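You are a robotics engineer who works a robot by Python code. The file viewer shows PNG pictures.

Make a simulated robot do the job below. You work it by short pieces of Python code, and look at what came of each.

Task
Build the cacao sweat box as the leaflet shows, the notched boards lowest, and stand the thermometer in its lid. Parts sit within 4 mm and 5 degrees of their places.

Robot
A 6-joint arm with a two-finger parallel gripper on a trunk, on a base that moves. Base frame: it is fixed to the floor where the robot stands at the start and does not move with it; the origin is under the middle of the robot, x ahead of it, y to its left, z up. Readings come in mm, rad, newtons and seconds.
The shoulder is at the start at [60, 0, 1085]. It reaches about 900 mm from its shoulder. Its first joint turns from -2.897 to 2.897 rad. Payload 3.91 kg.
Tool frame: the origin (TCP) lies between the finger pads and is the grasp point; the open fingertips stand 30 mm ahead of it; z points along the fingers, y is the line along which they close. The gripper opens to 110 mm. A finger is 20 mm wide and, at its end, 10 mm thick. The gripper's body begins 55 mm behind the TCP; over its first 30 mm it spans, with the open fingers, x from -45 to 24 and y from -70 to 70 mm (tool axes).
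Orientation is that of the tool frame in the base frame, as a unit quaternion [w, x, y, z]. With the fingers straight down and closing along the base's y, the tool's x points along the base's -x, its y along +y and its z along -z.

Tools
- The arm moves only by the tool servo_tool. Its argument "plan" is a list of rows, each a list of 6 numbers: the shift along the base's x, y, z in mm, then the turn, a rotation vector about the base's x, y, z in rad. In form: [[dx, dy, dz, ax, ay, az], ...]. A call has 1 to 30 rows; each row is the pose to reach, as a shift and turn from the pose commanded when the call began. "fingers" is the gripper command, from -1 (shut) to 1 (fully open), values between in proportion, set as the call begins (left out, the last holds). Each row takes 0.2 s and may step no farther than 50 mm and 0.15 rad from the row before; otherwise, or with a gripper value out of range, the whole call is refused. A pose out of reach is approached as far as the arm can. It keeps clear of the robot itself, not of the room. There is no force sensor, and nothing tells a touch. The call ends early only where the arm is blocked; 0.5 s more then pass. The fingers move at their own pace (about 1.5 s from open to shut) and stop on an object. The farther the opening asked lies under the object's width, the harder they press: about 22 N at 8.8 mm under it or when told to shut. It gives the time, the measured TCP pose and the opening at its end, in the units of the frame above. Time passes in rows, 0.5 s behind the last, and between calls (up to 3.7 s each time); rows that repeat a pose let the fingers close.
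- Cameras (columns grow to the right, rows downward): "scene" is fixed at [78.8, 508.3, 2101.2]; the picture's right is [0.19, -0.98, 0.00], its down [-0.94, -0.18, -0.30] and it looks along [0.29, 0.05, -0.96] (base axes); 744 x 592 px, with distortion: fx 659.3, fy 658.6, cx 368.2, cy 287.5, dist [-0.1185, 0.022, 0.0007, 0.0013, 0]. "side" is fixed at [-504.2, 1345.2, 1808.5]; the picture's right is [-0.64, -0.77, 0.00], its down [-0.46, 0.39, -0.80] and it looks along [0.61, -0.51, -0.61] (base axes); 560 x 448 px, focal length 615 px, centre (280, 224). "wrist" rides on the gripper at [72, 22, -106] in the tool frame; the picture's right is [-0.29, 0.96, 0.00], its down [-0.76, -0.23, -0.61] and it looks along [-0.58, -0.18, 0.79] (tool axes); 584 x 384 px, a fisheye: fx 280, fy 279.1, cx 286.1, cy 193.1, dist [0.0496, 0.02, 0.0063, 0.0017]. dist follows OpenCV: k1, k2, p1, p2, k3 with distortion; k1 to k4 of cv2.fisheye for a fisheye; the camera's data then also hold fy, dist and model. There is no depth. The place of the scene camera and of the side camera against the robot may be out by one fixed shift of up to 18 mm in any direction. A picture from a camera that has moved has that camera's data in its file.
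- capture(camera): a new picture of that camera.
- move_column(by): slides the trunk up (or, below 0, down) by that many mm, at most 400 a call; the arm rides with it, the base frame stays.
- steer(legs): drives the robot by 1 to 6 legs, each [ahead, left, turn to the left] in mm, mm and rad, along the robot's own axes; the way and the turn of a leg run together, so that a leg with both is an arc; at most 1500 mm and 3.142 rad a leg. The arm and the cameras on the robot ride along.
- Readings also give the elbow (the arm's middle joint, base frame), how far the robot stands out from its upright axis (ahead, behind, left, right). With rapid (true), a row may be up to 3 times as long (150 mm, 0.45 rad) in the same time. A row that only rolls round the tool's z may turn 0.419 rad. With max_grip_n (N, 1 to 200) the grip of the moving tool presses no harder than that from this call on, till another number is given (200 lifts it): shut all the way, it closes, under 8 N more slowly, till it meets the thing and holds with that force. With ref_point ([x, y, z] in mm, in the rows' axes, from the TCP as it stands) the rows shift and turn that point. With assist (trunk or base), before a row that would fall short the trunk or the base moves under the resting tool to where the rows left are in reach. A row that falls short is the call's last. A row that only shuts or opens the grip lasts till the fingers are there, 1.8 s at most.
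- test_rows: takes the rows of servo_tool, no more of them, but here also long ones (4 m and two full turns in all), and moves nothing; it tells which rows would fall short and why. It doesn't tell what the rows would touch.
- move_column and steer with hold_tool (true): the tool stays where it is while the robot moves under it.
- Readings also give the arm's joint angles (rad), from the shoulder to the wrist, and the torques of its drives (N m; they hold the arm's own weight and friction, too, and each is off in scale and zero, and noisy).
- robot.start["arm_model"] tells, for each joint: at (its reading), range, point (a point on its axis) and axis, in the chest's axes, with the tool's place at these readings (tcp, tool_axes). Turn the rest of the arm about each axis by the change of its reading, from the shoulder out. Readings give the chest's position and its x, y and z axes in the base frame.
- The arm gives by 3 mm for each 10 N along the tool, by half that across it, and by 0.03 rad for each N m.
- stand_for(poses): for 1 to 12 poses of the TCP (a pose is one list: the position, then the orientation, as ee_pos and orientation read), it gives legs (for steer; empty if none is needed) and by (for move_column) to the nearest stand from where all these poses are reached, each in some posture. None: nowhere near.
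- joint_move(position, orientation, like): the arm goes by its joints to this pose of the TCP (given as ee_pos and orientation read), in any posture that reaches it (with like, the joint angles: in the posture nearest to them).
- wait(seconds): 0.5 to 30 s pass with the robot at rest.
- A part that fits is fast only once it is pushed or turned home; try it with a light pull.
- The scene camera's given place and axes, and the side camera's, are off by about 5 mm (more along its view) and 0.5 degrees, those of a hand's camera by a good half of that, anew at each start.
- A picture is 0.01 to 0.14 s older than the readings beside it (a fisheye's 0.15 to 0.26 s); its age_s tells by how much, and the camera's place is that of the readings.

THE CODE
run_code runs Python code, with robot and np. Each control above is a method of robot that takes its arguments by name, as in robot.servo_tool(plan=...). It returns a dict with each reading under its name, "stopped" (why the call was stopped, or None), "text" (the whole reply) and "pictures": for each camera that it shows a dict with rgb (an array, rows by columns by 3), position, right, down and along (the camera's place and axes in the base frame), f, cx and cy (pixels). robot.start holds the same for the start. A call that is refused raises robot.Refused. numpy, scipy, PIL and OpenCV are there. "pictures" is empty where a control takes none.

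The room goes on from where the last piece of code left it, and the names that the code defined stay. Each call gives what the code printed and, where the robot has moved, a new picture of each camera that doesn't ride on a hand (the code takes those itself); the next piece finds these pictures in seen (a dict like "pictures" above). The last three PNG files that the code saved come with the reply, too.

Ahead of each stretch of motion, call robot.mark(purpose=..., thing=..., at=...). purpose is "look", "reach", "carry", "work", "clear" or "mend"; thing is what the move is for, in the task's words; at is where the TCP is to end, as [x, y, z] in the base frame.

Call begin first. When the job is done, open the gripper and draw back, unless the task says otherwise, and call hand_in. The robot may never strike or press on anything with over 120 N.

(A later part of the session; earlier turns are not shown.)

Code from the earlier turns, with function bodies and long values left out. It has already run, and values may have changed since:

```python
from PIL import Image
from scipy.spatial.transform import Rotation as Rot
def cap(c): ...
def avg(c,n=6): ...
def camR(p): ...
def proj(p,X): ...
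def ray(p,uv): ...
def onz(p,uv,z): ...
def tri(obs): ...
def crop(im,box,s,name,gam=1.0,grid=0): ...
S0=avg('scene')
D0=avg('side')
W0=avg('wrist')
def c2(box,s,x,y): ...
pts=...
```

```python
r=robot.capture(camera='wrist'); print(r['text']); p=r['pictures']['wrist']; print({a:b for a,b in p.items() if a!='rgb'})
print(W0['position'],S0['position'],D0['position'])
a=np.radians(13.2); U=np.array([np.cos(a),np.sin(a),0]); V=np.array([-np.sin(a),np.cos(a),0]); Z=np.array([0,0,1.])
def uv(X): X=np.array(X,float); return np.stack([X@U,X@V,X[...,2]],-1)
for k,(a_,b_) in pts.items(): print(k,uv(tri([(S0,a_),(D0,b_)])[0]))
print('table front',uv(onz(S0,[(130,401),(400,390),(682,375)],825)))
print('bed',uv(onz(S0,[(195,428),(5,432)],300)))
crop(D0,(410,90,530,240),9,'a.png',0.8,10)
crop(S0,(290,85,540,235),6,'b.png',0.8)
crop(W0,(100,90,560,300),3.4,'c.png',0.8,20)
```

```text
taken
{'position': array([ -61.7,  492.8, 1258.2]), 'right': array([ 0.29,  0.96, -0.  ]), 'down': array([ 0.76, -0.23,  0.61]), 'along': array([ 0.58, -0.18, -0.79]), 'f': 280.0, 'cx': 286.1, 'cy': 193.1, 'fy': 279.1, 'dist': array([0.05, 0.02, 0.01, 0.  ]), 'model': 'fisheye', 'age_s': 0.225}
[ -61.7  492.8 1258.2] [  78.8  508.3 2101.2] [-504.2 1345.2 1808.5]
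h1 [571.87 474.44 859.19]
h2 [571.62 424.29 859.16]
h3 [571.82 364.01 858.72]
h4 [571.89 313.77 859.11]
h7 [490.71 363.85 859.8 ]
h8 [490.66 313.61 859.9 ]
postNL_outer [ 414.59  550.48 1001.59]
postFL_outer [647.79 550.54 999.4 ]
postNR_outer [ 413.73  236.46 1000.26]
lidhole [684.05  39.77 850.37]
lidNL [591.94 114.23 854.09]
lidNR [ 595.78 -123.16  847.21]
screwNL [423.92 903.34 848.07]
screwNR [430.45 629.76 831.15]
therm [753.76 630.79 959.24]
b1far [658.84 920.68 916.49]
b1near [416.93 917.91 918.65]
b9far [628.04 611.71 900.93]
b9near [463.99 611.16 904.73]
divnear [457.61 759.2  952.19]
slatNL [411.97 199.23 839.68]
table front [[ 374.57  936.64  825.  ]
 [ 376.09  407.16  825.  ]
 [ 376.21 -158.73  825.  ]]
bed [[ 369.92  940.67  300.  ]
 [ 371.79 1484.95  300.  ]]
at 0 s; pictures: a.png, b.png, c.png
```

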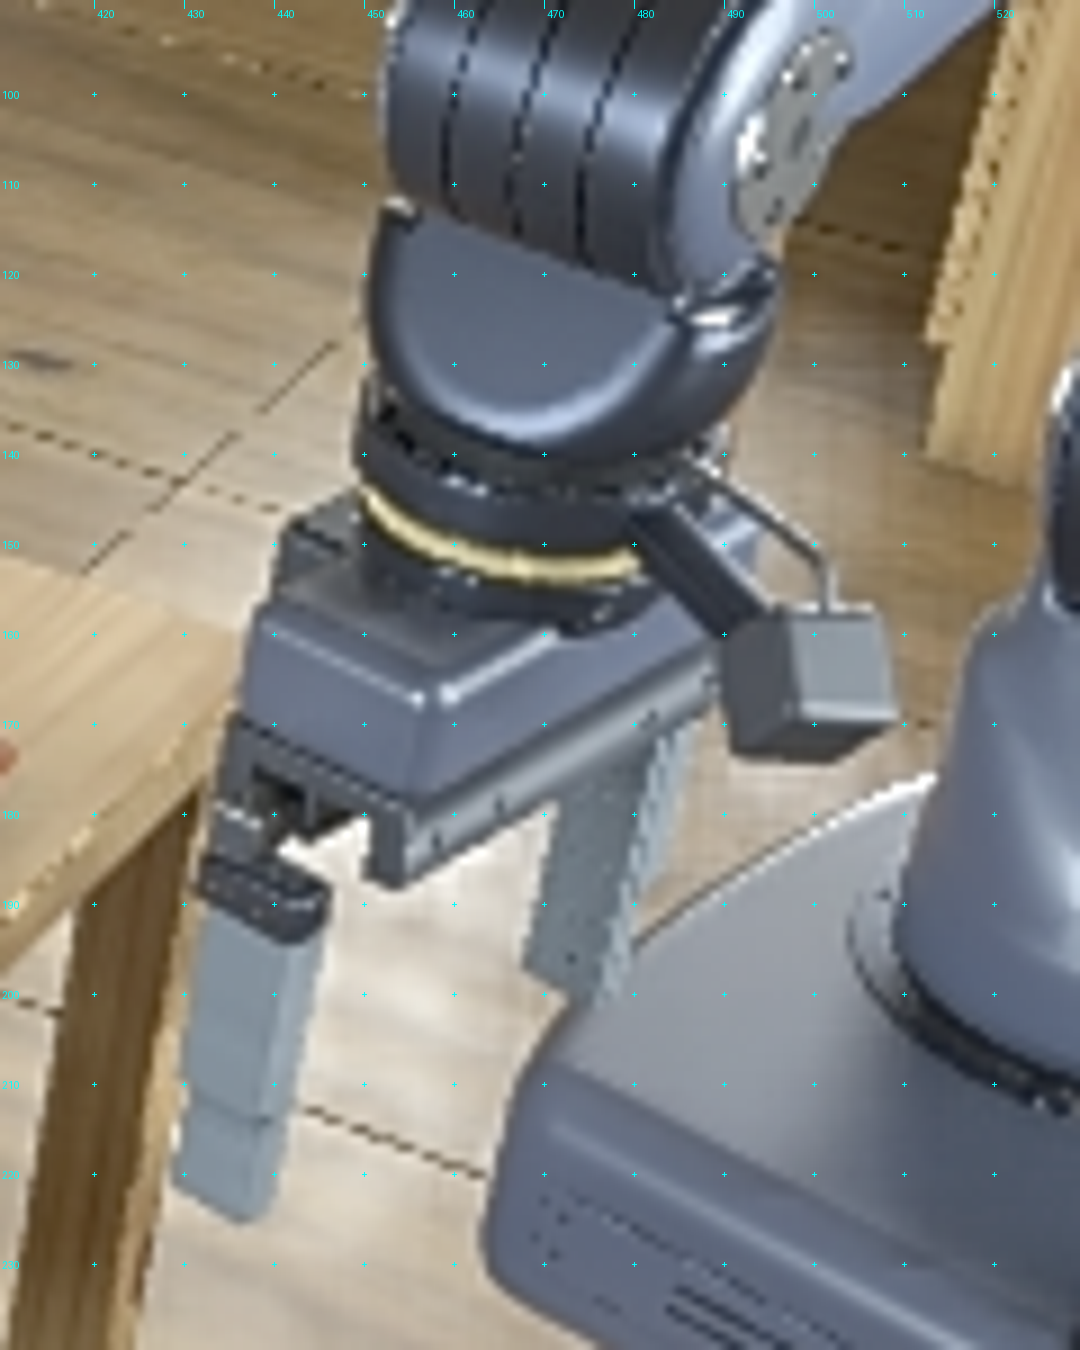

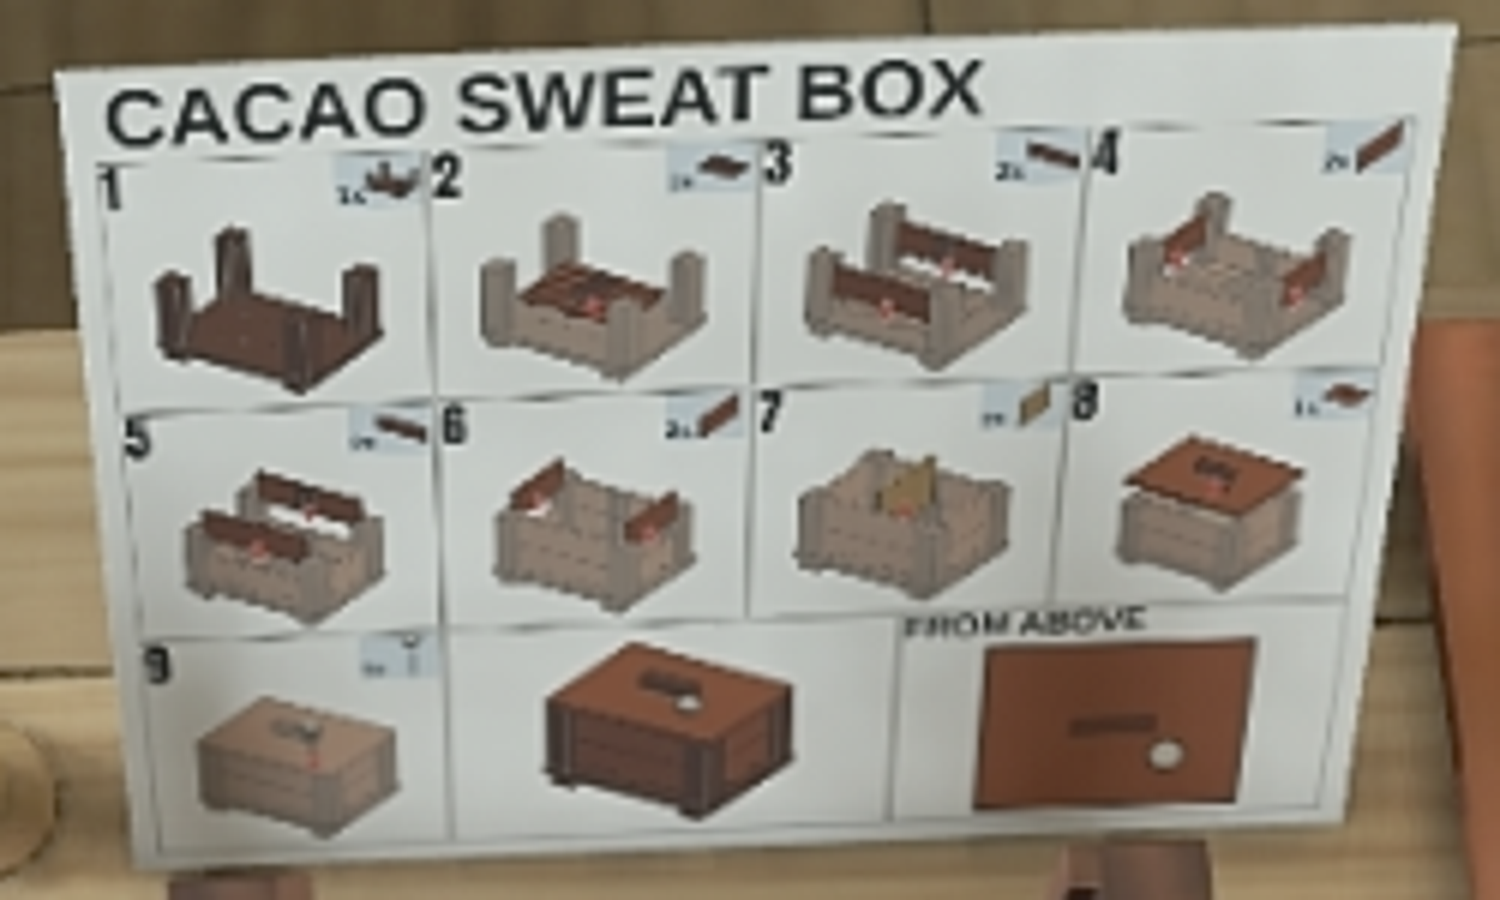

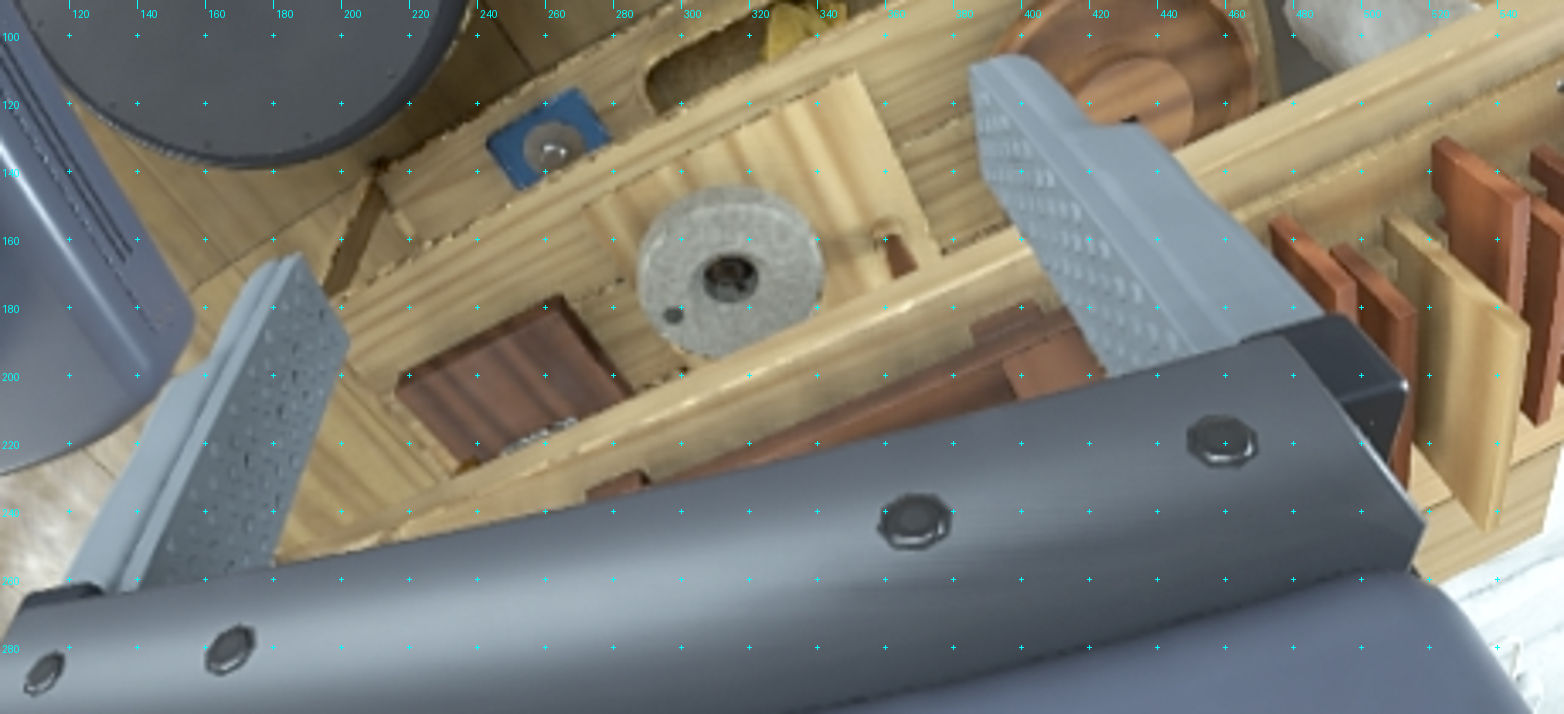

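```python
def q2R(q): return Rot.from_quat([q[1],q[2],q[3],q[0]]).as_matrix()
def R2q(R): q=Rot.from_matrix(R).as_quat(); return [q[3],q[0],q[1],q[2]]
st=robot.start
Rt=q2R(st['orientation']); pt=np.array(st['ee_pos'])
print('cam in tool',Rt.T@(W0['position']-pt)); print(np.round(camR(W0)@Rt,4).tolist())
CT=dict(W0); CT['position']=np.array([72.,22,-106]); CT['right'],CT['down'],CT['along']=camR(W0)@Rt
def onplane(p,uv_,n,d):
    r=ray(p,uv_); o=np.array(p['position'],float); n=np.array(n,float); return o+r*((d-o@n)/(r@n))[:,None]
B=(100,90)
for pos in ([72.,22,-106],Rt.T@(W0['position']-pt)):
    CT['position']=np.array(pos)
    print(onplane(CT,[c2(B,3.4,*q) for q in [(970,66),(1030,56),(1085,124),(1162,124),(1205,190),(1310,318),(1340,314),(1408,385),(300,254),(265,263),(207,362),(175,378),(65,585)]],[1,0,0],10))
    print(onplane(CT,[c2(B,3.4,*q) for q in [(982,178),(349,338)]],[1,0,0],-10))
print('slats',uv(onz(S0,[c2((480,120),5,*q) for q in [(105,890),(640,866),(692,1208),(138,1240)]],845)))
print('rails',uv(onz(S0,[c2((480,120),5,*q) for q in [(356,940),(378,939),(398,1140),(376,1141),(424,937),(443,936),(464,1132),(446,1134)]],863)))
print('leaflet',[uv(tri([(S0,a),(D0,b)])[0]) for a,b in [((299,96.5),(136,131)),((532.3,88.5),(247.5,73)),((311.5,229),(191,239))]])
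```

```text
cam in tool [  74.8    21.69 -104.04]
[[-0.2906, 0.9569, -0.0015], [-0.7593, -0.2315, -0.6082], [-0.5823, -0.1756, 0.7938]]
[[ 10.    57.72  30.96]
 [ 10.    67.22  29.65]
 [ 10.    65.79   4.67]
 [ 10.    74.97   0.16]
 [ 10.    72.23 -16.78]
 [ 10.    70.94 -41.81]
 [ 10.    74.07 -42.36]
 [ 10.    74.53 -53.35]
 [ 10.   -56.59  29.14]
 [ 10.   -64.22  30.02]
 [ 10.   -64.86   2.02]
 [ 10.   -70.34   0.05]
 [ 10.   -70.28 -40.91]]
[[-10.    57.31  30.41]
 [-10.   -57.48  30.96]]
[[ 10.    59.02  39.1 ]
 [ 10.    68.95  37.73]
 [ 10.    67.46  11.62]
 [ 10.    77.06   6.91]
 [ 10.    74.19 -10.8 ]
 [ 10.    72.84 -36.95]
 [ 10.    76.12 -37.53]
 [ 10.    76.59 -49.02]
 [ 10.   -60.45  37.2 ]
 [ 10.   -68.42  38.12]
 [ 10.   -69.09   8.86]
 [ 10.   -74.82   6.79]
 [ 10.   -74.76 -36.02]]
[[-10.    58.21  37.02]
 [-10.   -60.5   37.59]]
slats [[548.1  197.3  845.  ]
 [548.39 -22.19 845.  ]
 [408.07 -22.39 845.  ]
 [406.83 198.68 845.  ]]
rails [[518.16 103.92 863.  ]
 [518.16  95.09 863.  ]
 [437.58  97.31 863.  ]
 [437.61 105.99 863.  ]
 [518.13  76.58 863.  ]
 [518.19  68.91 863.  ]
 [439.42  70.93 863.  ]
 [438.99  78.13 863.  ]]
leaflet [array([ 877.27,  574.56, 1085.54]), array([ 875.58,  151.59, 1087.74]), array([725.87, 575.23, 825.56])]
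at 0 s; pictures: none, as the robot has not moved
```

```python
def W(u,v,z): return u*U+v*V+z*Z
A0=np.radians(13.2)
def Rtool(psi): return Rot.from_rotvec([0,0,A0+psi]).as_matrix()@np.diag([-1.,1,-1])
robot.mark(purpose='reach',thing='slatted floor of the sweat box',at=W(478,88,880).tolist())
d=W(0,544,0)
r=robot.steer(legs=[[float(d[0]),float(d[1]),0.0]]); print(r['text'])
print(r['pictures'].keys())
p=cap('wrist'); Rt=q2R(r['orientation']); print('cam in tool',Rt.T@(p['position']-np.array(r['ee_pos']))); print(np.round(camR(p)@Rt,4).tolist())
last=r
```

```text
clock: 3.2
ee_pos: [-106.8, 997.7, 1152.4]
orientation: [0.0, 0.005, 1.0, -0.001]
finger_gap: 110.0
joint angles: [-1.672, 0.475, 0.0, 1.197, 0.0, 1.47, 1.672]
joint torques: [1.6, -15.41, 0.96, -8.42, 0.19, 0.02, 0.01]
elbow: [-78.7, 667.7, 1422.4]
trunk travel left (down, up): [-525.0, 65.0]
robot x, y, heading: [-122.8, 531.4, -0.012]
stands out: [296.0, 296.0, 540.0, 296.0]
chest position: [-122.9, 529.8, 1085.0]
chest axes: [[1.0, -0.0082, 0.0003], [0.0082, 1.0, -0.0012], [-0.0003, 0.0012, 1.0]]
dict_keys([])
cam in tool [  75.12   21.83 -108.04]
[[-0.2886, 0.9574, -0.0004], [-0.7599, -0.2293, -0.6082], [-0.5824, -0.1752, 0.7938]]
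at 3 s; pictures: scene, side
```

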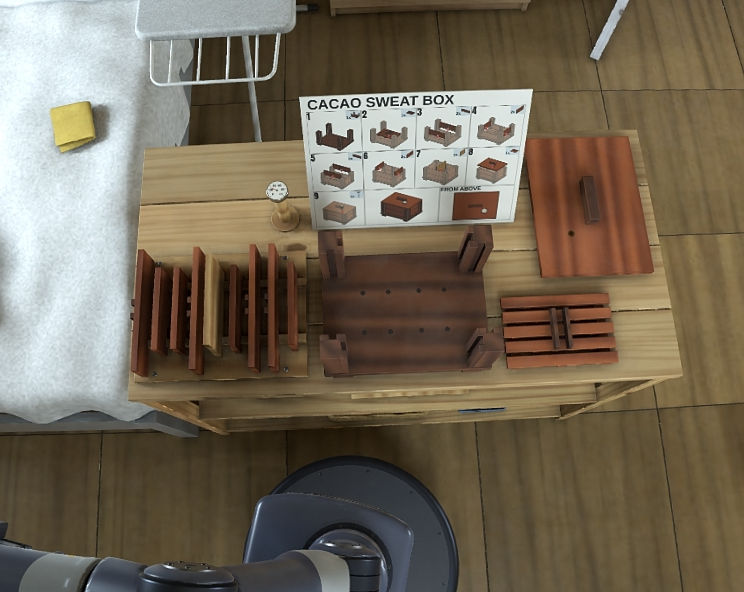

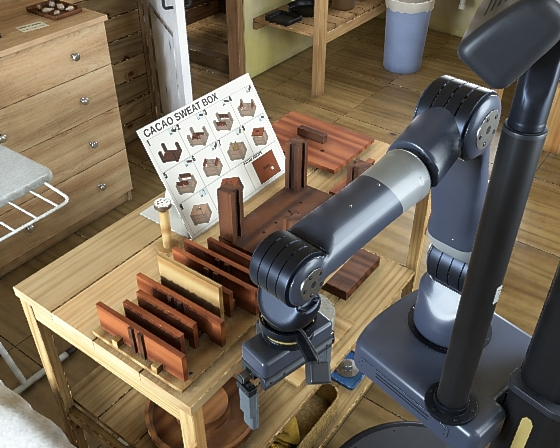

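```python
from PIL import ImageDraw
from scipy.spatial.transform import Slerp
from scipy.interpolate import CubicSpline
C={'p':np.array(r['ee_pos'],float),'R':Rot.from_rotvec([0,0,-0.010]).as_matrix()@np.diag([-1.,1,-1])}
LOG=[]
def fing(g): return float(np.clip(2*g/110-1,-1,1))
def rows_for(way,vmax=220,wmax=0.65,blend=40,ease=True):
    # way: list of (pos,R); polyline with rounded corners, eased in time
    Ps=[C['p']]+[np.array(w[0],float) for w in way]; Rs=[C['R']]+[w[1] for w in way]
    X=np.array([np.r_[p-C['p'],Rot.from_matrix(R@C['R'].T).as_rotvec()] for p,R in zip(Ps,Rs)])
    k=vmax/wmax
    def ln(a,b): return max(np.linalg.norm((b-a)[:3]),k*np.linalg.norm((b-a)[3:]),1e-6)
    pts_=[X[0]]
    for i in range(1,len(X)-1):
        b=way[i-1][2] if len(way[i-1])>2 else blend
        l0,l1=ln(X[i-1],X[i]),ln(X[i],X[i+1]); a=X[i]+(X[i-1]-X[i])*min(b/l0,.5); c=X[i]+(X[i+1]-X[i])*min(b/l1,.5)
        for t in np.linspace(0,1,12): pts_.append((1-t)**2*a+2*t*(1-t)*X[i]+t*t*c)
    pts_.append(X[-1]); pts_=np.array(pts_)
    s=np.r_[0,np.cumsum([ln(pts_[i],pts_[i+1]) for i in range(len(pts_)-1)])]
    step=vmax*0.2; n=1
    while True:
        w=np.minimum(1,np.minimum((np.arange(n)+.7)/2.2,(n-np.arange(n)-.4)/2.6)) if ease else np.ones(n)
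        if w.sum()*step>=s[-1]: break
        n+=1
    ss=np.cumsum(w)/w.sum()*s[-1]
    return np.stack([np.interp(ss,s,pts_[:,j]) for j in range(6)],1)
def send(rows,gap=None,**kw):
    global last
    rows=np.array(rows,float)
    for i in range(0,len(rows),30):
        ch=rows[i:i+30].copy()
        if i:
            b=rows[i-1]; ch[:,:3]-=b[:3]; ch[:,3:]=(Rot.from_rotvec(ch[:,3:])*Rot.from_rotvec(b[3:]).inv()).as_rotvec()
        a=dict(plan=ch.tolist(),**kw)
        if gap is not None: a['fingers']=fing(gap)
        r=robot.servo_tool(**a); last=r
        C['p']=C['p']+ch[-1,:3]; C['R']=Rot.from_rotvec(ch[-1,3:]).as_matrix()@C['R']
        e=np.array(r['ee_pos'])-C['p']; er=Rot.from_matrix(q2R(r['orientation'])@C['R'].T).as_rotvec()
        LOG.append(dict(p=C['p'].copy(),R=C['R'].copy(),e=e,er=er,r={k:v for k,v in r.items() if k!='pictures'}))
        print('t',r['clock'],'cmd uvz',uv(C['p']),'read-cmd',uv(e),'mrad',uv(er)*1000,'gap',r['finger_gap'],'stopped',r['stopped'])
        if r['stopped']: print(r['text']); raise RuntimeError('stopped')
    return r
def go(way,gap=None,**kw): return send(rows_for(way,**kw),gap)
RC=np.array([[-0.2896,0.9571,-0.001],[-0.7596,-0.2304,-0.6082],[-0.5823,-0.1754,0.7938]]); u_,s_,v_=np.linalg.svd(RC); RC=u_@v_
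TC=np.array([72.,22,-106])
def wcam(p,R,rgb=None,TC_=None,RC_=None):
    c={k:W0[k] for k in('f','fy','cx','cy','dist','model')}
    c['position']=p+R@(TC if TC_ is None else TC_); c['right'],c['down'],c['along']=(RC if RC_ is None else RC_)@R.T; c['rgb']=rgb; return c
SH={}
def shot(name,n=3):
    p=avg('wrist',n); SH[name]=dict(raw=p,p=C['p'].copy(),R=C['R'].copy(),rp=np.array(last['ee_pos']),rR=q2R(last['orientation']),gap=last['finger_gap'])
    print(name,'cam-cmd',uv(p['position']-(C['p']+C['R']@TC)),'rot mrad',uv(Rot.from_matrix(camR(p).T@RC@C['R'].T).as_rotvec())*1000)
    return p
def boxedges(u0,u1,v0,v1,z0,z1):
    c=[W(u,v,z) for u in(u0,u1) for v in(v0,v1) for z in(z0,z1)]
    return [(c[i],c[j]) for i in range(8) for j in range(i) if bin(i^j).count('1')==1]
def draw(p,edges,s=2,box=None,gam=0.8,col=(0,255,0),name=None,I=None):
    if box is None: box=(0,0,p['rgb'].shape[1],p['rgb'].shape[0])
    if I is None:
        a=(255*(p['rgb']/255.)**gam).astype(np.uint8); I=Image.fromarray(a).crop(box); I=I.resize((int(I.width*s),int(I.height*s)),Image.BICUBIC)
    D=ImageDraw.Draw(I)
    for a,b in edges:
        q=(proj(p,np.linspace(a,b,16))-box[:2]+.5)*s
        D.line([tuple(x) for x in q],fill=col,width=1)
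    if name: I.save(name)
    return I
E=[]
for u0 in(414,602):
    for v0 in(236,504): E+=boxedges(u0,u0+46,v0,v0+46,859,1000)
for i,(l,h) in enumerate([(164,905),(242,905),(242,905),(164,905),(164,952),(242,905),(164,905),(164,905),(242,905)]): E+=boxedges(540-l/2,540+l/2,605+38*i,617+38*i,835,h)
E+=boxedges(407,548,-22,198,835,845)+boxedges(438,518,69,104,845,863)
ims=[draw(wcam(W(*q),Rtool(0),W0['rgb']),E,1.3) for q in [(440,780,1110),(490,560,1120),(490,390,1120),(478,200,1100)]]
I=Image.new('RGB',(ims[0].width*2,ims[0].height*2))
for i,m in enumerate(ims): I.paste(m,((i%2)*m.width,(i//2)*m.height))
I.save('a.png')
```

```text
at 3 s; pictures: a.png
```

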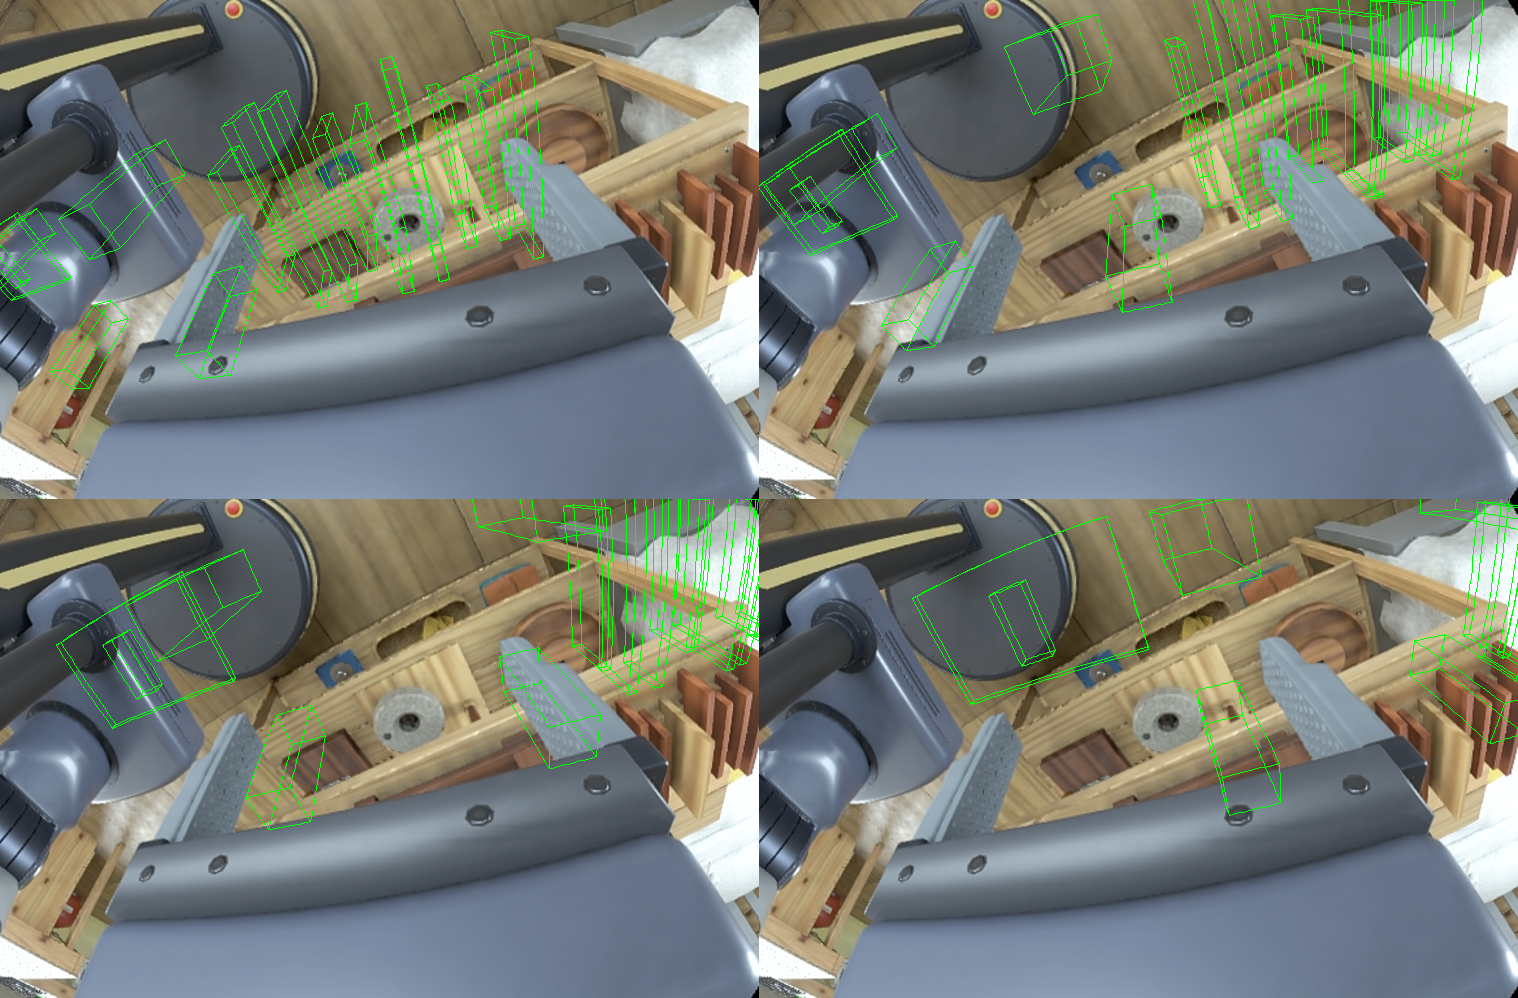

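```python
robot.mark(purpose='reach',thing='slatted floor of the sweat box',at=W(478,88,880).tolist())
go([(W(440,760,1110),Rtool(0))]); p1=shot('r1')
go([(W(490,440,1110),Rtool(0))]); p2=shot('b1')
crop(p1,(0,0,584,300),2.7,'a.png',0.8); crop(p2,(0,0,584,300),2.7,'b.png',0.8)
```

```text
t 6.0 cmd uvz [ 440.  760. 1110.] read-cmd [-0.31  1.41 -0.8 ] mrad [ 0.23  1.99 -2.01] gap 110.0 stopped None
r1 cam-cmd [-1.64  1.34 -0.2 ] rot mrad [ 3.05  3.27 -2.82]
t 9.2 cmd uvz [ 490.  440. 1110.] read-cmd [-1.03  0.79 -0.8 ] mrad [ 1.99 -0.23 -2.01] gap 110.0 stopped None
b1 cam-cmd [-2.01  0.01 -1.6 ] rot mrad [ 1.67  0.35 -4.14]
at 9 s; pictures: scene, side, a.png, b.png
```

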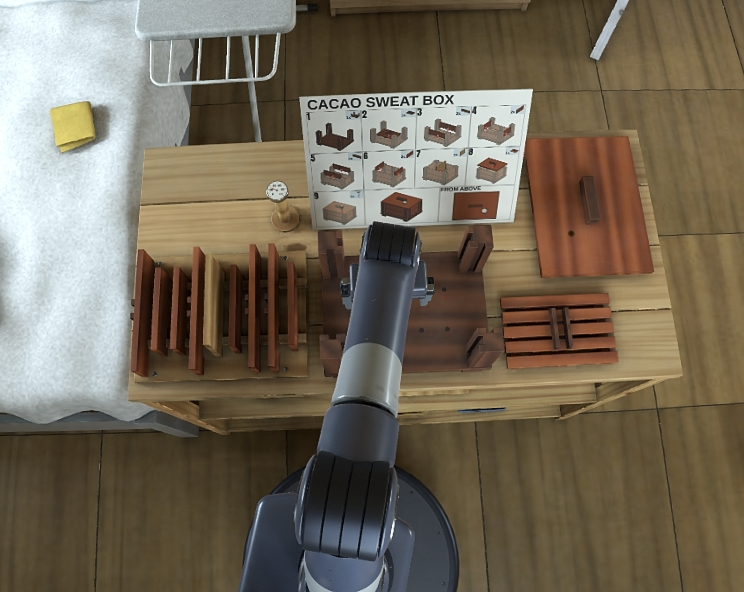

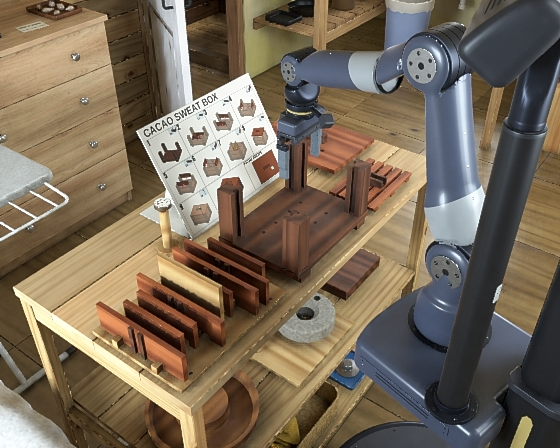

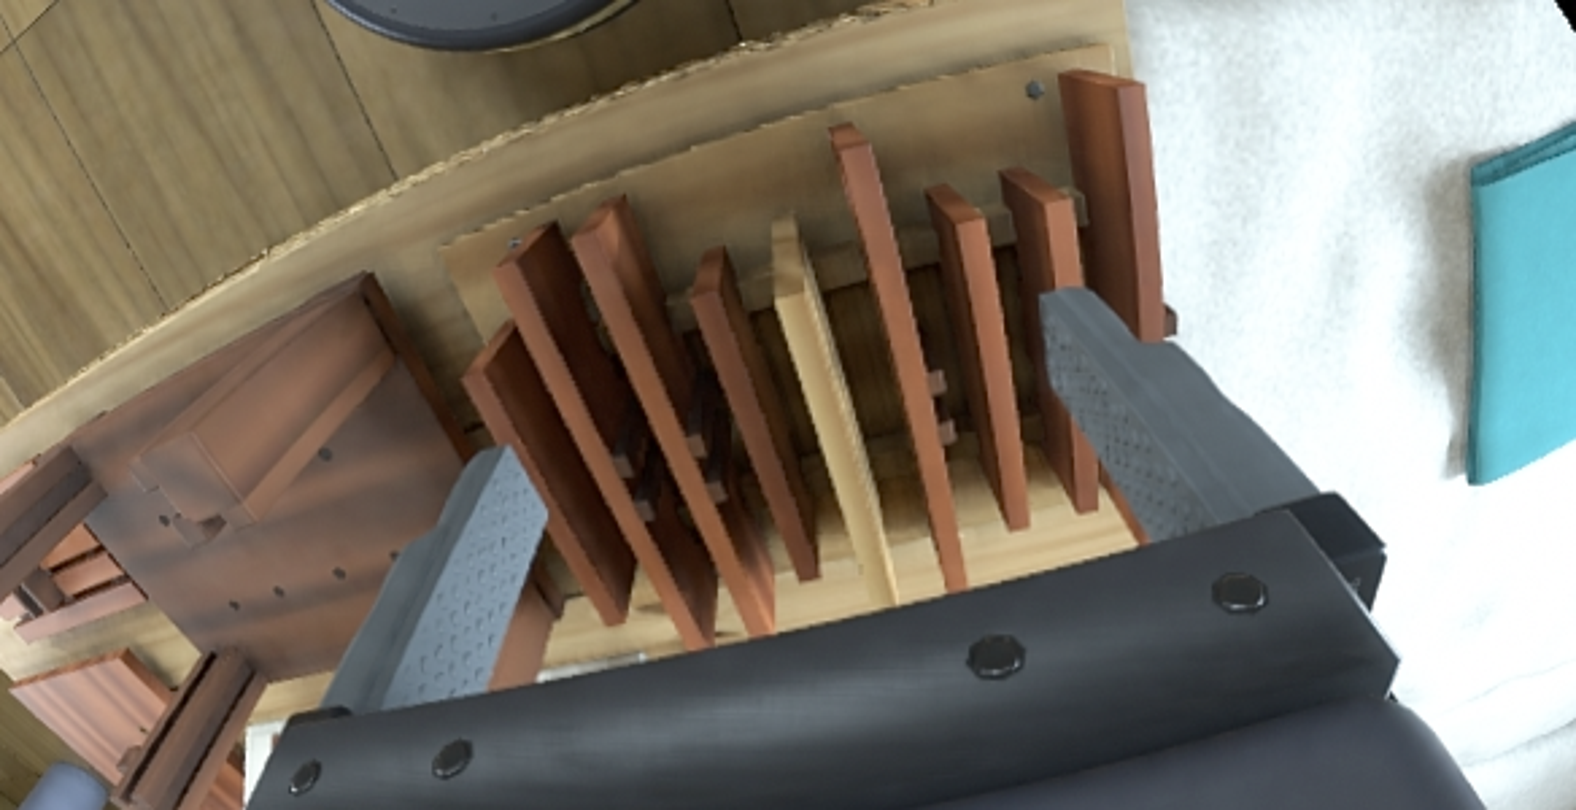

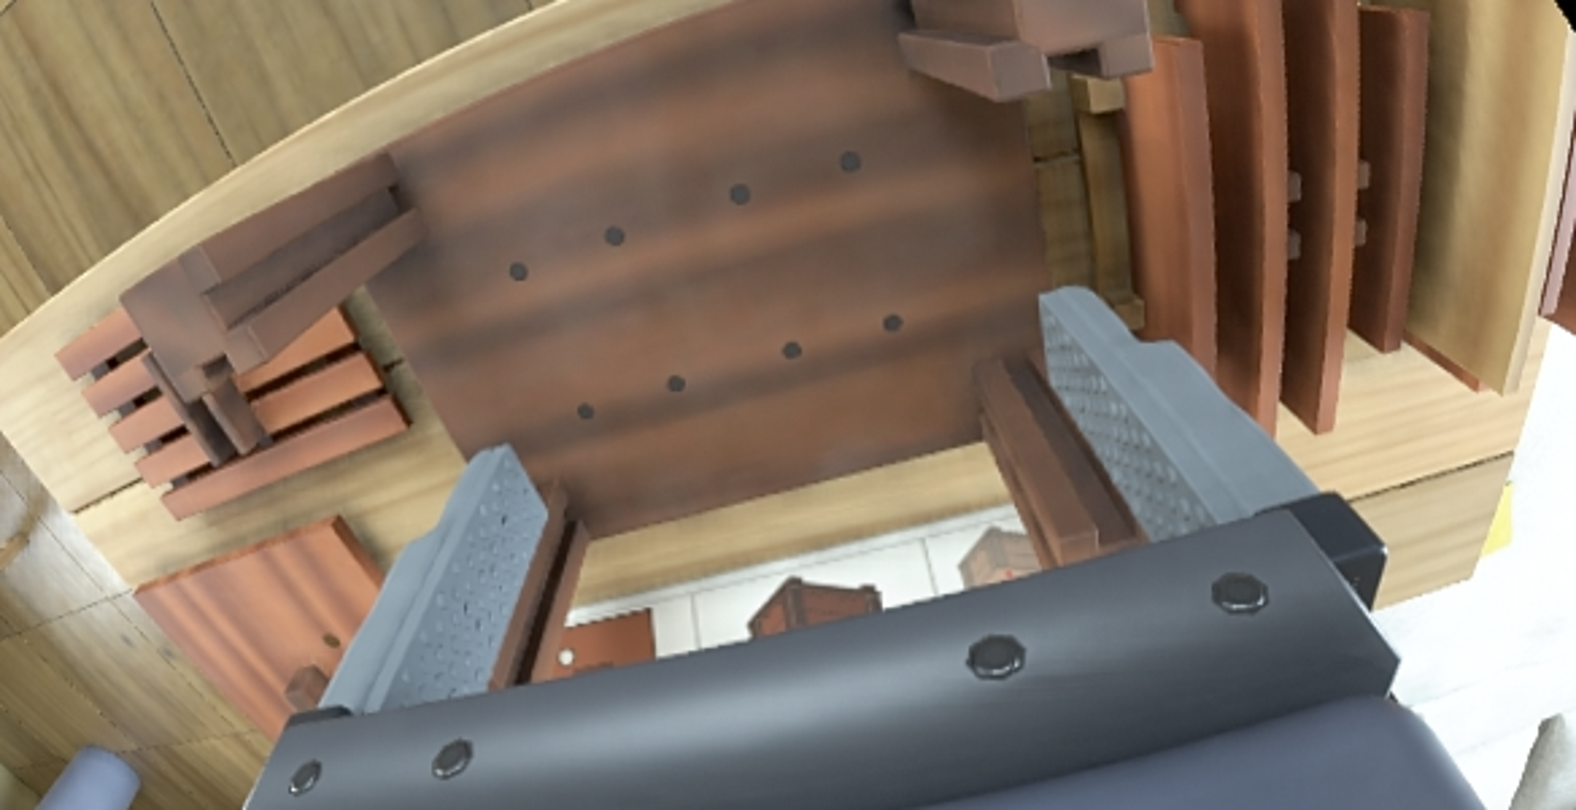

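```python
def blob(p,q,r=4,dark=True):
    g=p['rgb'].astype(float)@[.6,.3,.1] if isinstance(p,dict) else p
    q=np.array(q,float)
    for it in range(3):
        x0,y0=int(round(q[0])),int(round(q[1])); R_=int(r+2); yy,xx=np.mgrid[y0-R_:y0+R_+1,x0-R_:x0+R_+1]; w=g[yy,xx]; d=np.hypot(xx-q[0],yy-q[1])
        ring=(d>r)&(d<=r+2); A=np.c_[np.ones(ring.sum()),xx[ring]-x0,yy[ring]-y0]; c=np.linalg.lstsq(A,w[ring],rcond=None)[0]
        m=(c[0]+c[1]*(xx-x0)+c[2]*(yy-y0)-w); m=m*(d<=r); m=np.clip(m-0.25*m.max(),0,0.5*m.max())
        q=np.array([(m*xx).sum(),(m*yy).sum()])/m.sum()
    return q
def cam(n): s=SH[n]; return wcam(s['p'],s['R'],s['raw']['rgb'])
k=lambda x,y:c2((0,0),2.7,x,y)
HB={'h1':k(892,323),'h2':k(791,350),'h3':k(676,384),'h4':k(585,411),'h5':k(849,161),'h6':k(739,194),'h7':k(614,236),'h8':k(518,271)}
HR={'h2':k(339,573),'h3':k(279,591),'h4':k(234,605),'h5':k(325,454),'h8':k(164,519)}
HS={'h1':(362.3,292.4),'h2':(387.7,291.4),'h3':(418.2,290.1),'h4':(443.6,289),'h5':(364,332.2),'h6':(390,331.1),'h7':(421,329.8),'h8':(446.8,328.6)}
HB={n:blob(p2,q,5) for n,q in HB.items()}; HR={n:blob(p1,q,3.5) for n,q in HR.items()}; HS={n:blob(S0,q,4) for n,q in HS.items()}
for n in HR:
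    X,e=tri([(cam('r1'),HR[n]),(cam('b1'),HB[n])]); print(n,uv(X),e)
for z in (850,855,860): print(z,uv(onz(cam('b1'),list(HB.values()),z)))
```

```text
h2 [567.79 427.34 882.77] [array([-0.6, -1.2]), array([0.7, 1.6])]
h3 [567.86 368.01 883.74] [array([-0.6, -1.1]), array([0.8, 1.6])]
h4 [568.43 317.91 883.68] [array([-0.7, -1.1]), array([0.8, 1.6])]
h5 [487.81 476.68 882.6 ] [array([-0.8, -1.2]), array([0.8, 1.7])]
h8 [488.73 318.37 884.2 ] [array([-0.7, -1. ]), array([0.9, 1.5])]
850 [[579.13 478.1  850.  ]
 [579.77 423.64 850.  ]
 [580.31 358.32 850.  ]
 [580.7  303.27 850.  ]
 [492.17 477.69 850.  ]
 [492.8  423.08 850.  ]
 [493.38 357.89 850.  ]
 [493.58 303.3  850.  ]]
855 [[576.93 477.88 855.  ]
 [577.56 424.16 855.  ]
 [578.09 359.74 855.  ]
 [578.48 305.44 855.  ]
 [491.15 477.48 855.  ]
 [491.78 423.62 855.  ]
 [492.35 359.31 855.  ]
 [492.55 305.47 855.  ]]
860 [[574.73 477.66 860.  ]
 [575.35 424.69 860.  ]
 [575.87 361.15 860.  ]
 [576.26 307.61 860.  ]
 [490.14 477.26 860.  ]
 [490.76 424.15 860.  ]
 [491.32 360.74 860.  ]
 [491.51 307.64 860.  ]]
at 9 s; pictures: none, as the robot has not moved
```

```python
go([(W(478,130,1100),Rtool(0),70),(W(476,92,1010),Rtool(0))],gap=60); p3=shot('s1')
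crop(p3,(0,0,584,300),2.7,'a.png',0.8)
```

```text
t 12.6 cmd uvz [ 476.   92. 1010.] read-cmd [ 0.7  -0.44  2.4 ] mrad [ 2.22  1.76 -1.78] gap 59.7 stopped None
s1 cam-cmd [0.88 0.67 3.4 ] rot mrad [ 2.16  3.21 -1.95]
at 13 s; pictures: scene, side, a.png
```

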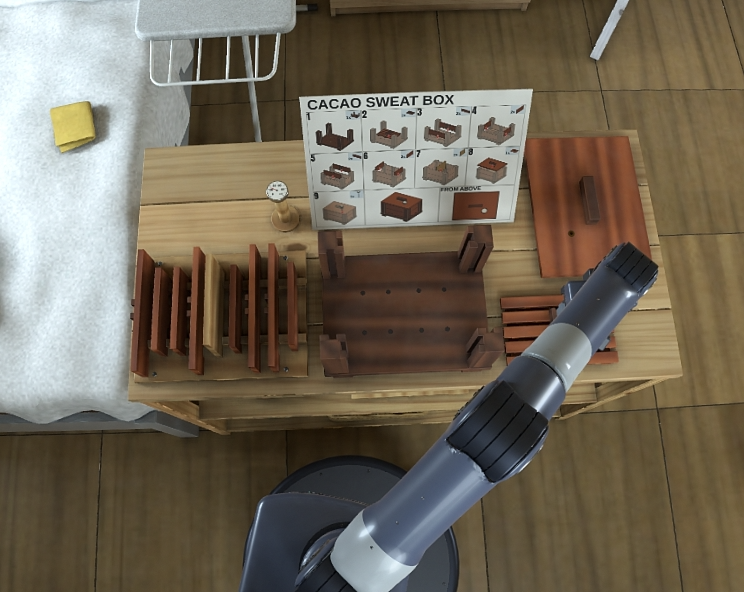

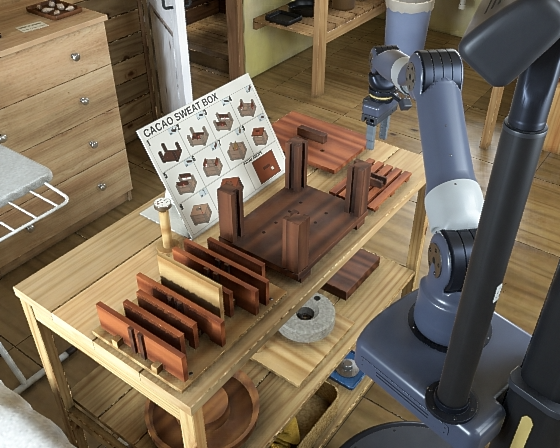

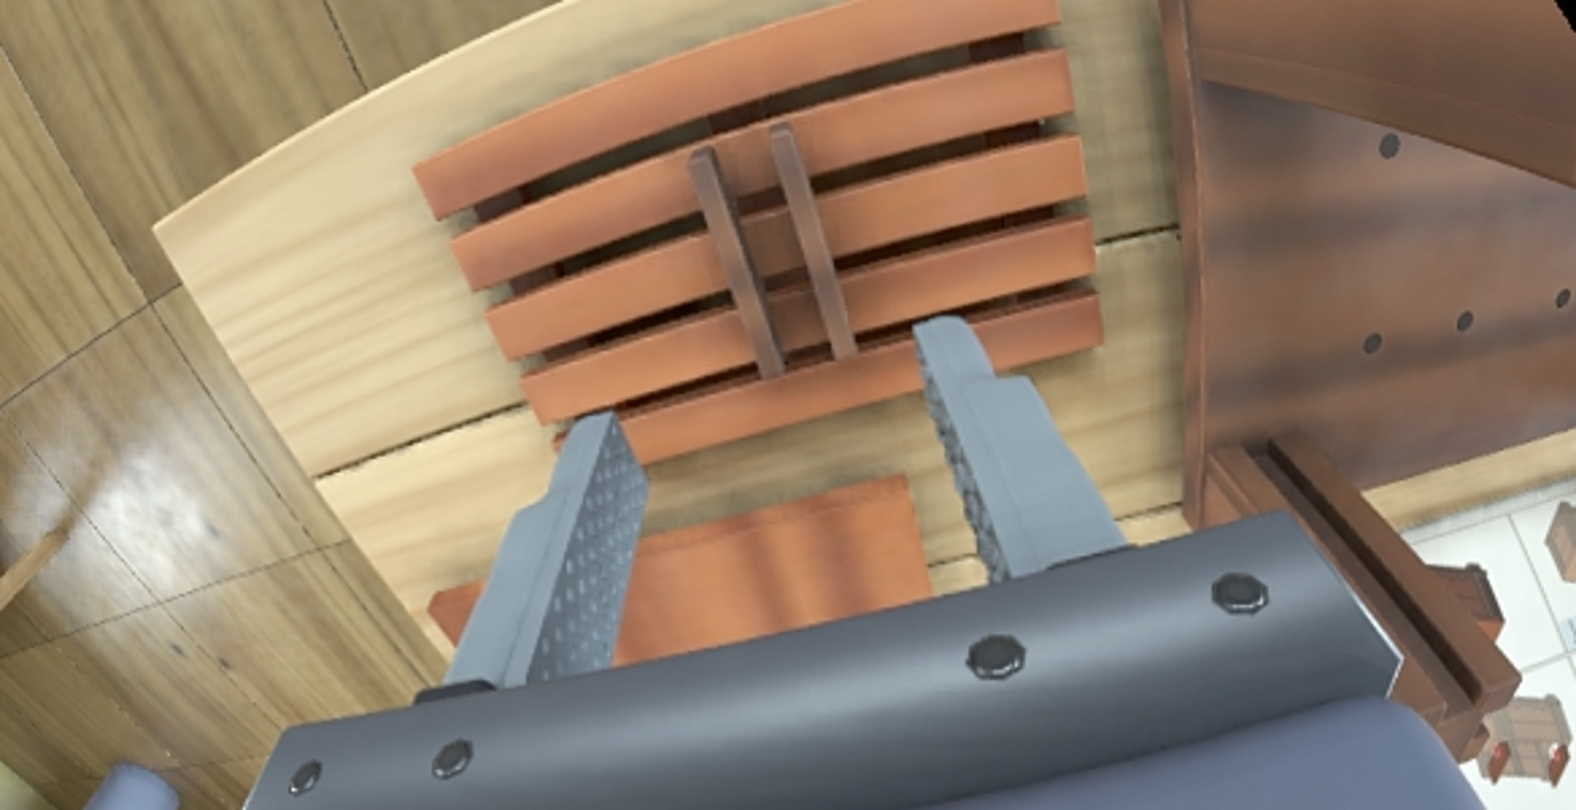

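```python
crop(p2,(30,40,170,180),9,'a.png',0.7,10)
crop(p2,(320,0,450,60),11,'b.png',0.7,10)
crop(p3,(430,140,584,300),8,'c.png',0.6,10)
```

```text
at 13 s; pictures: a.png, b.png, c.png
```

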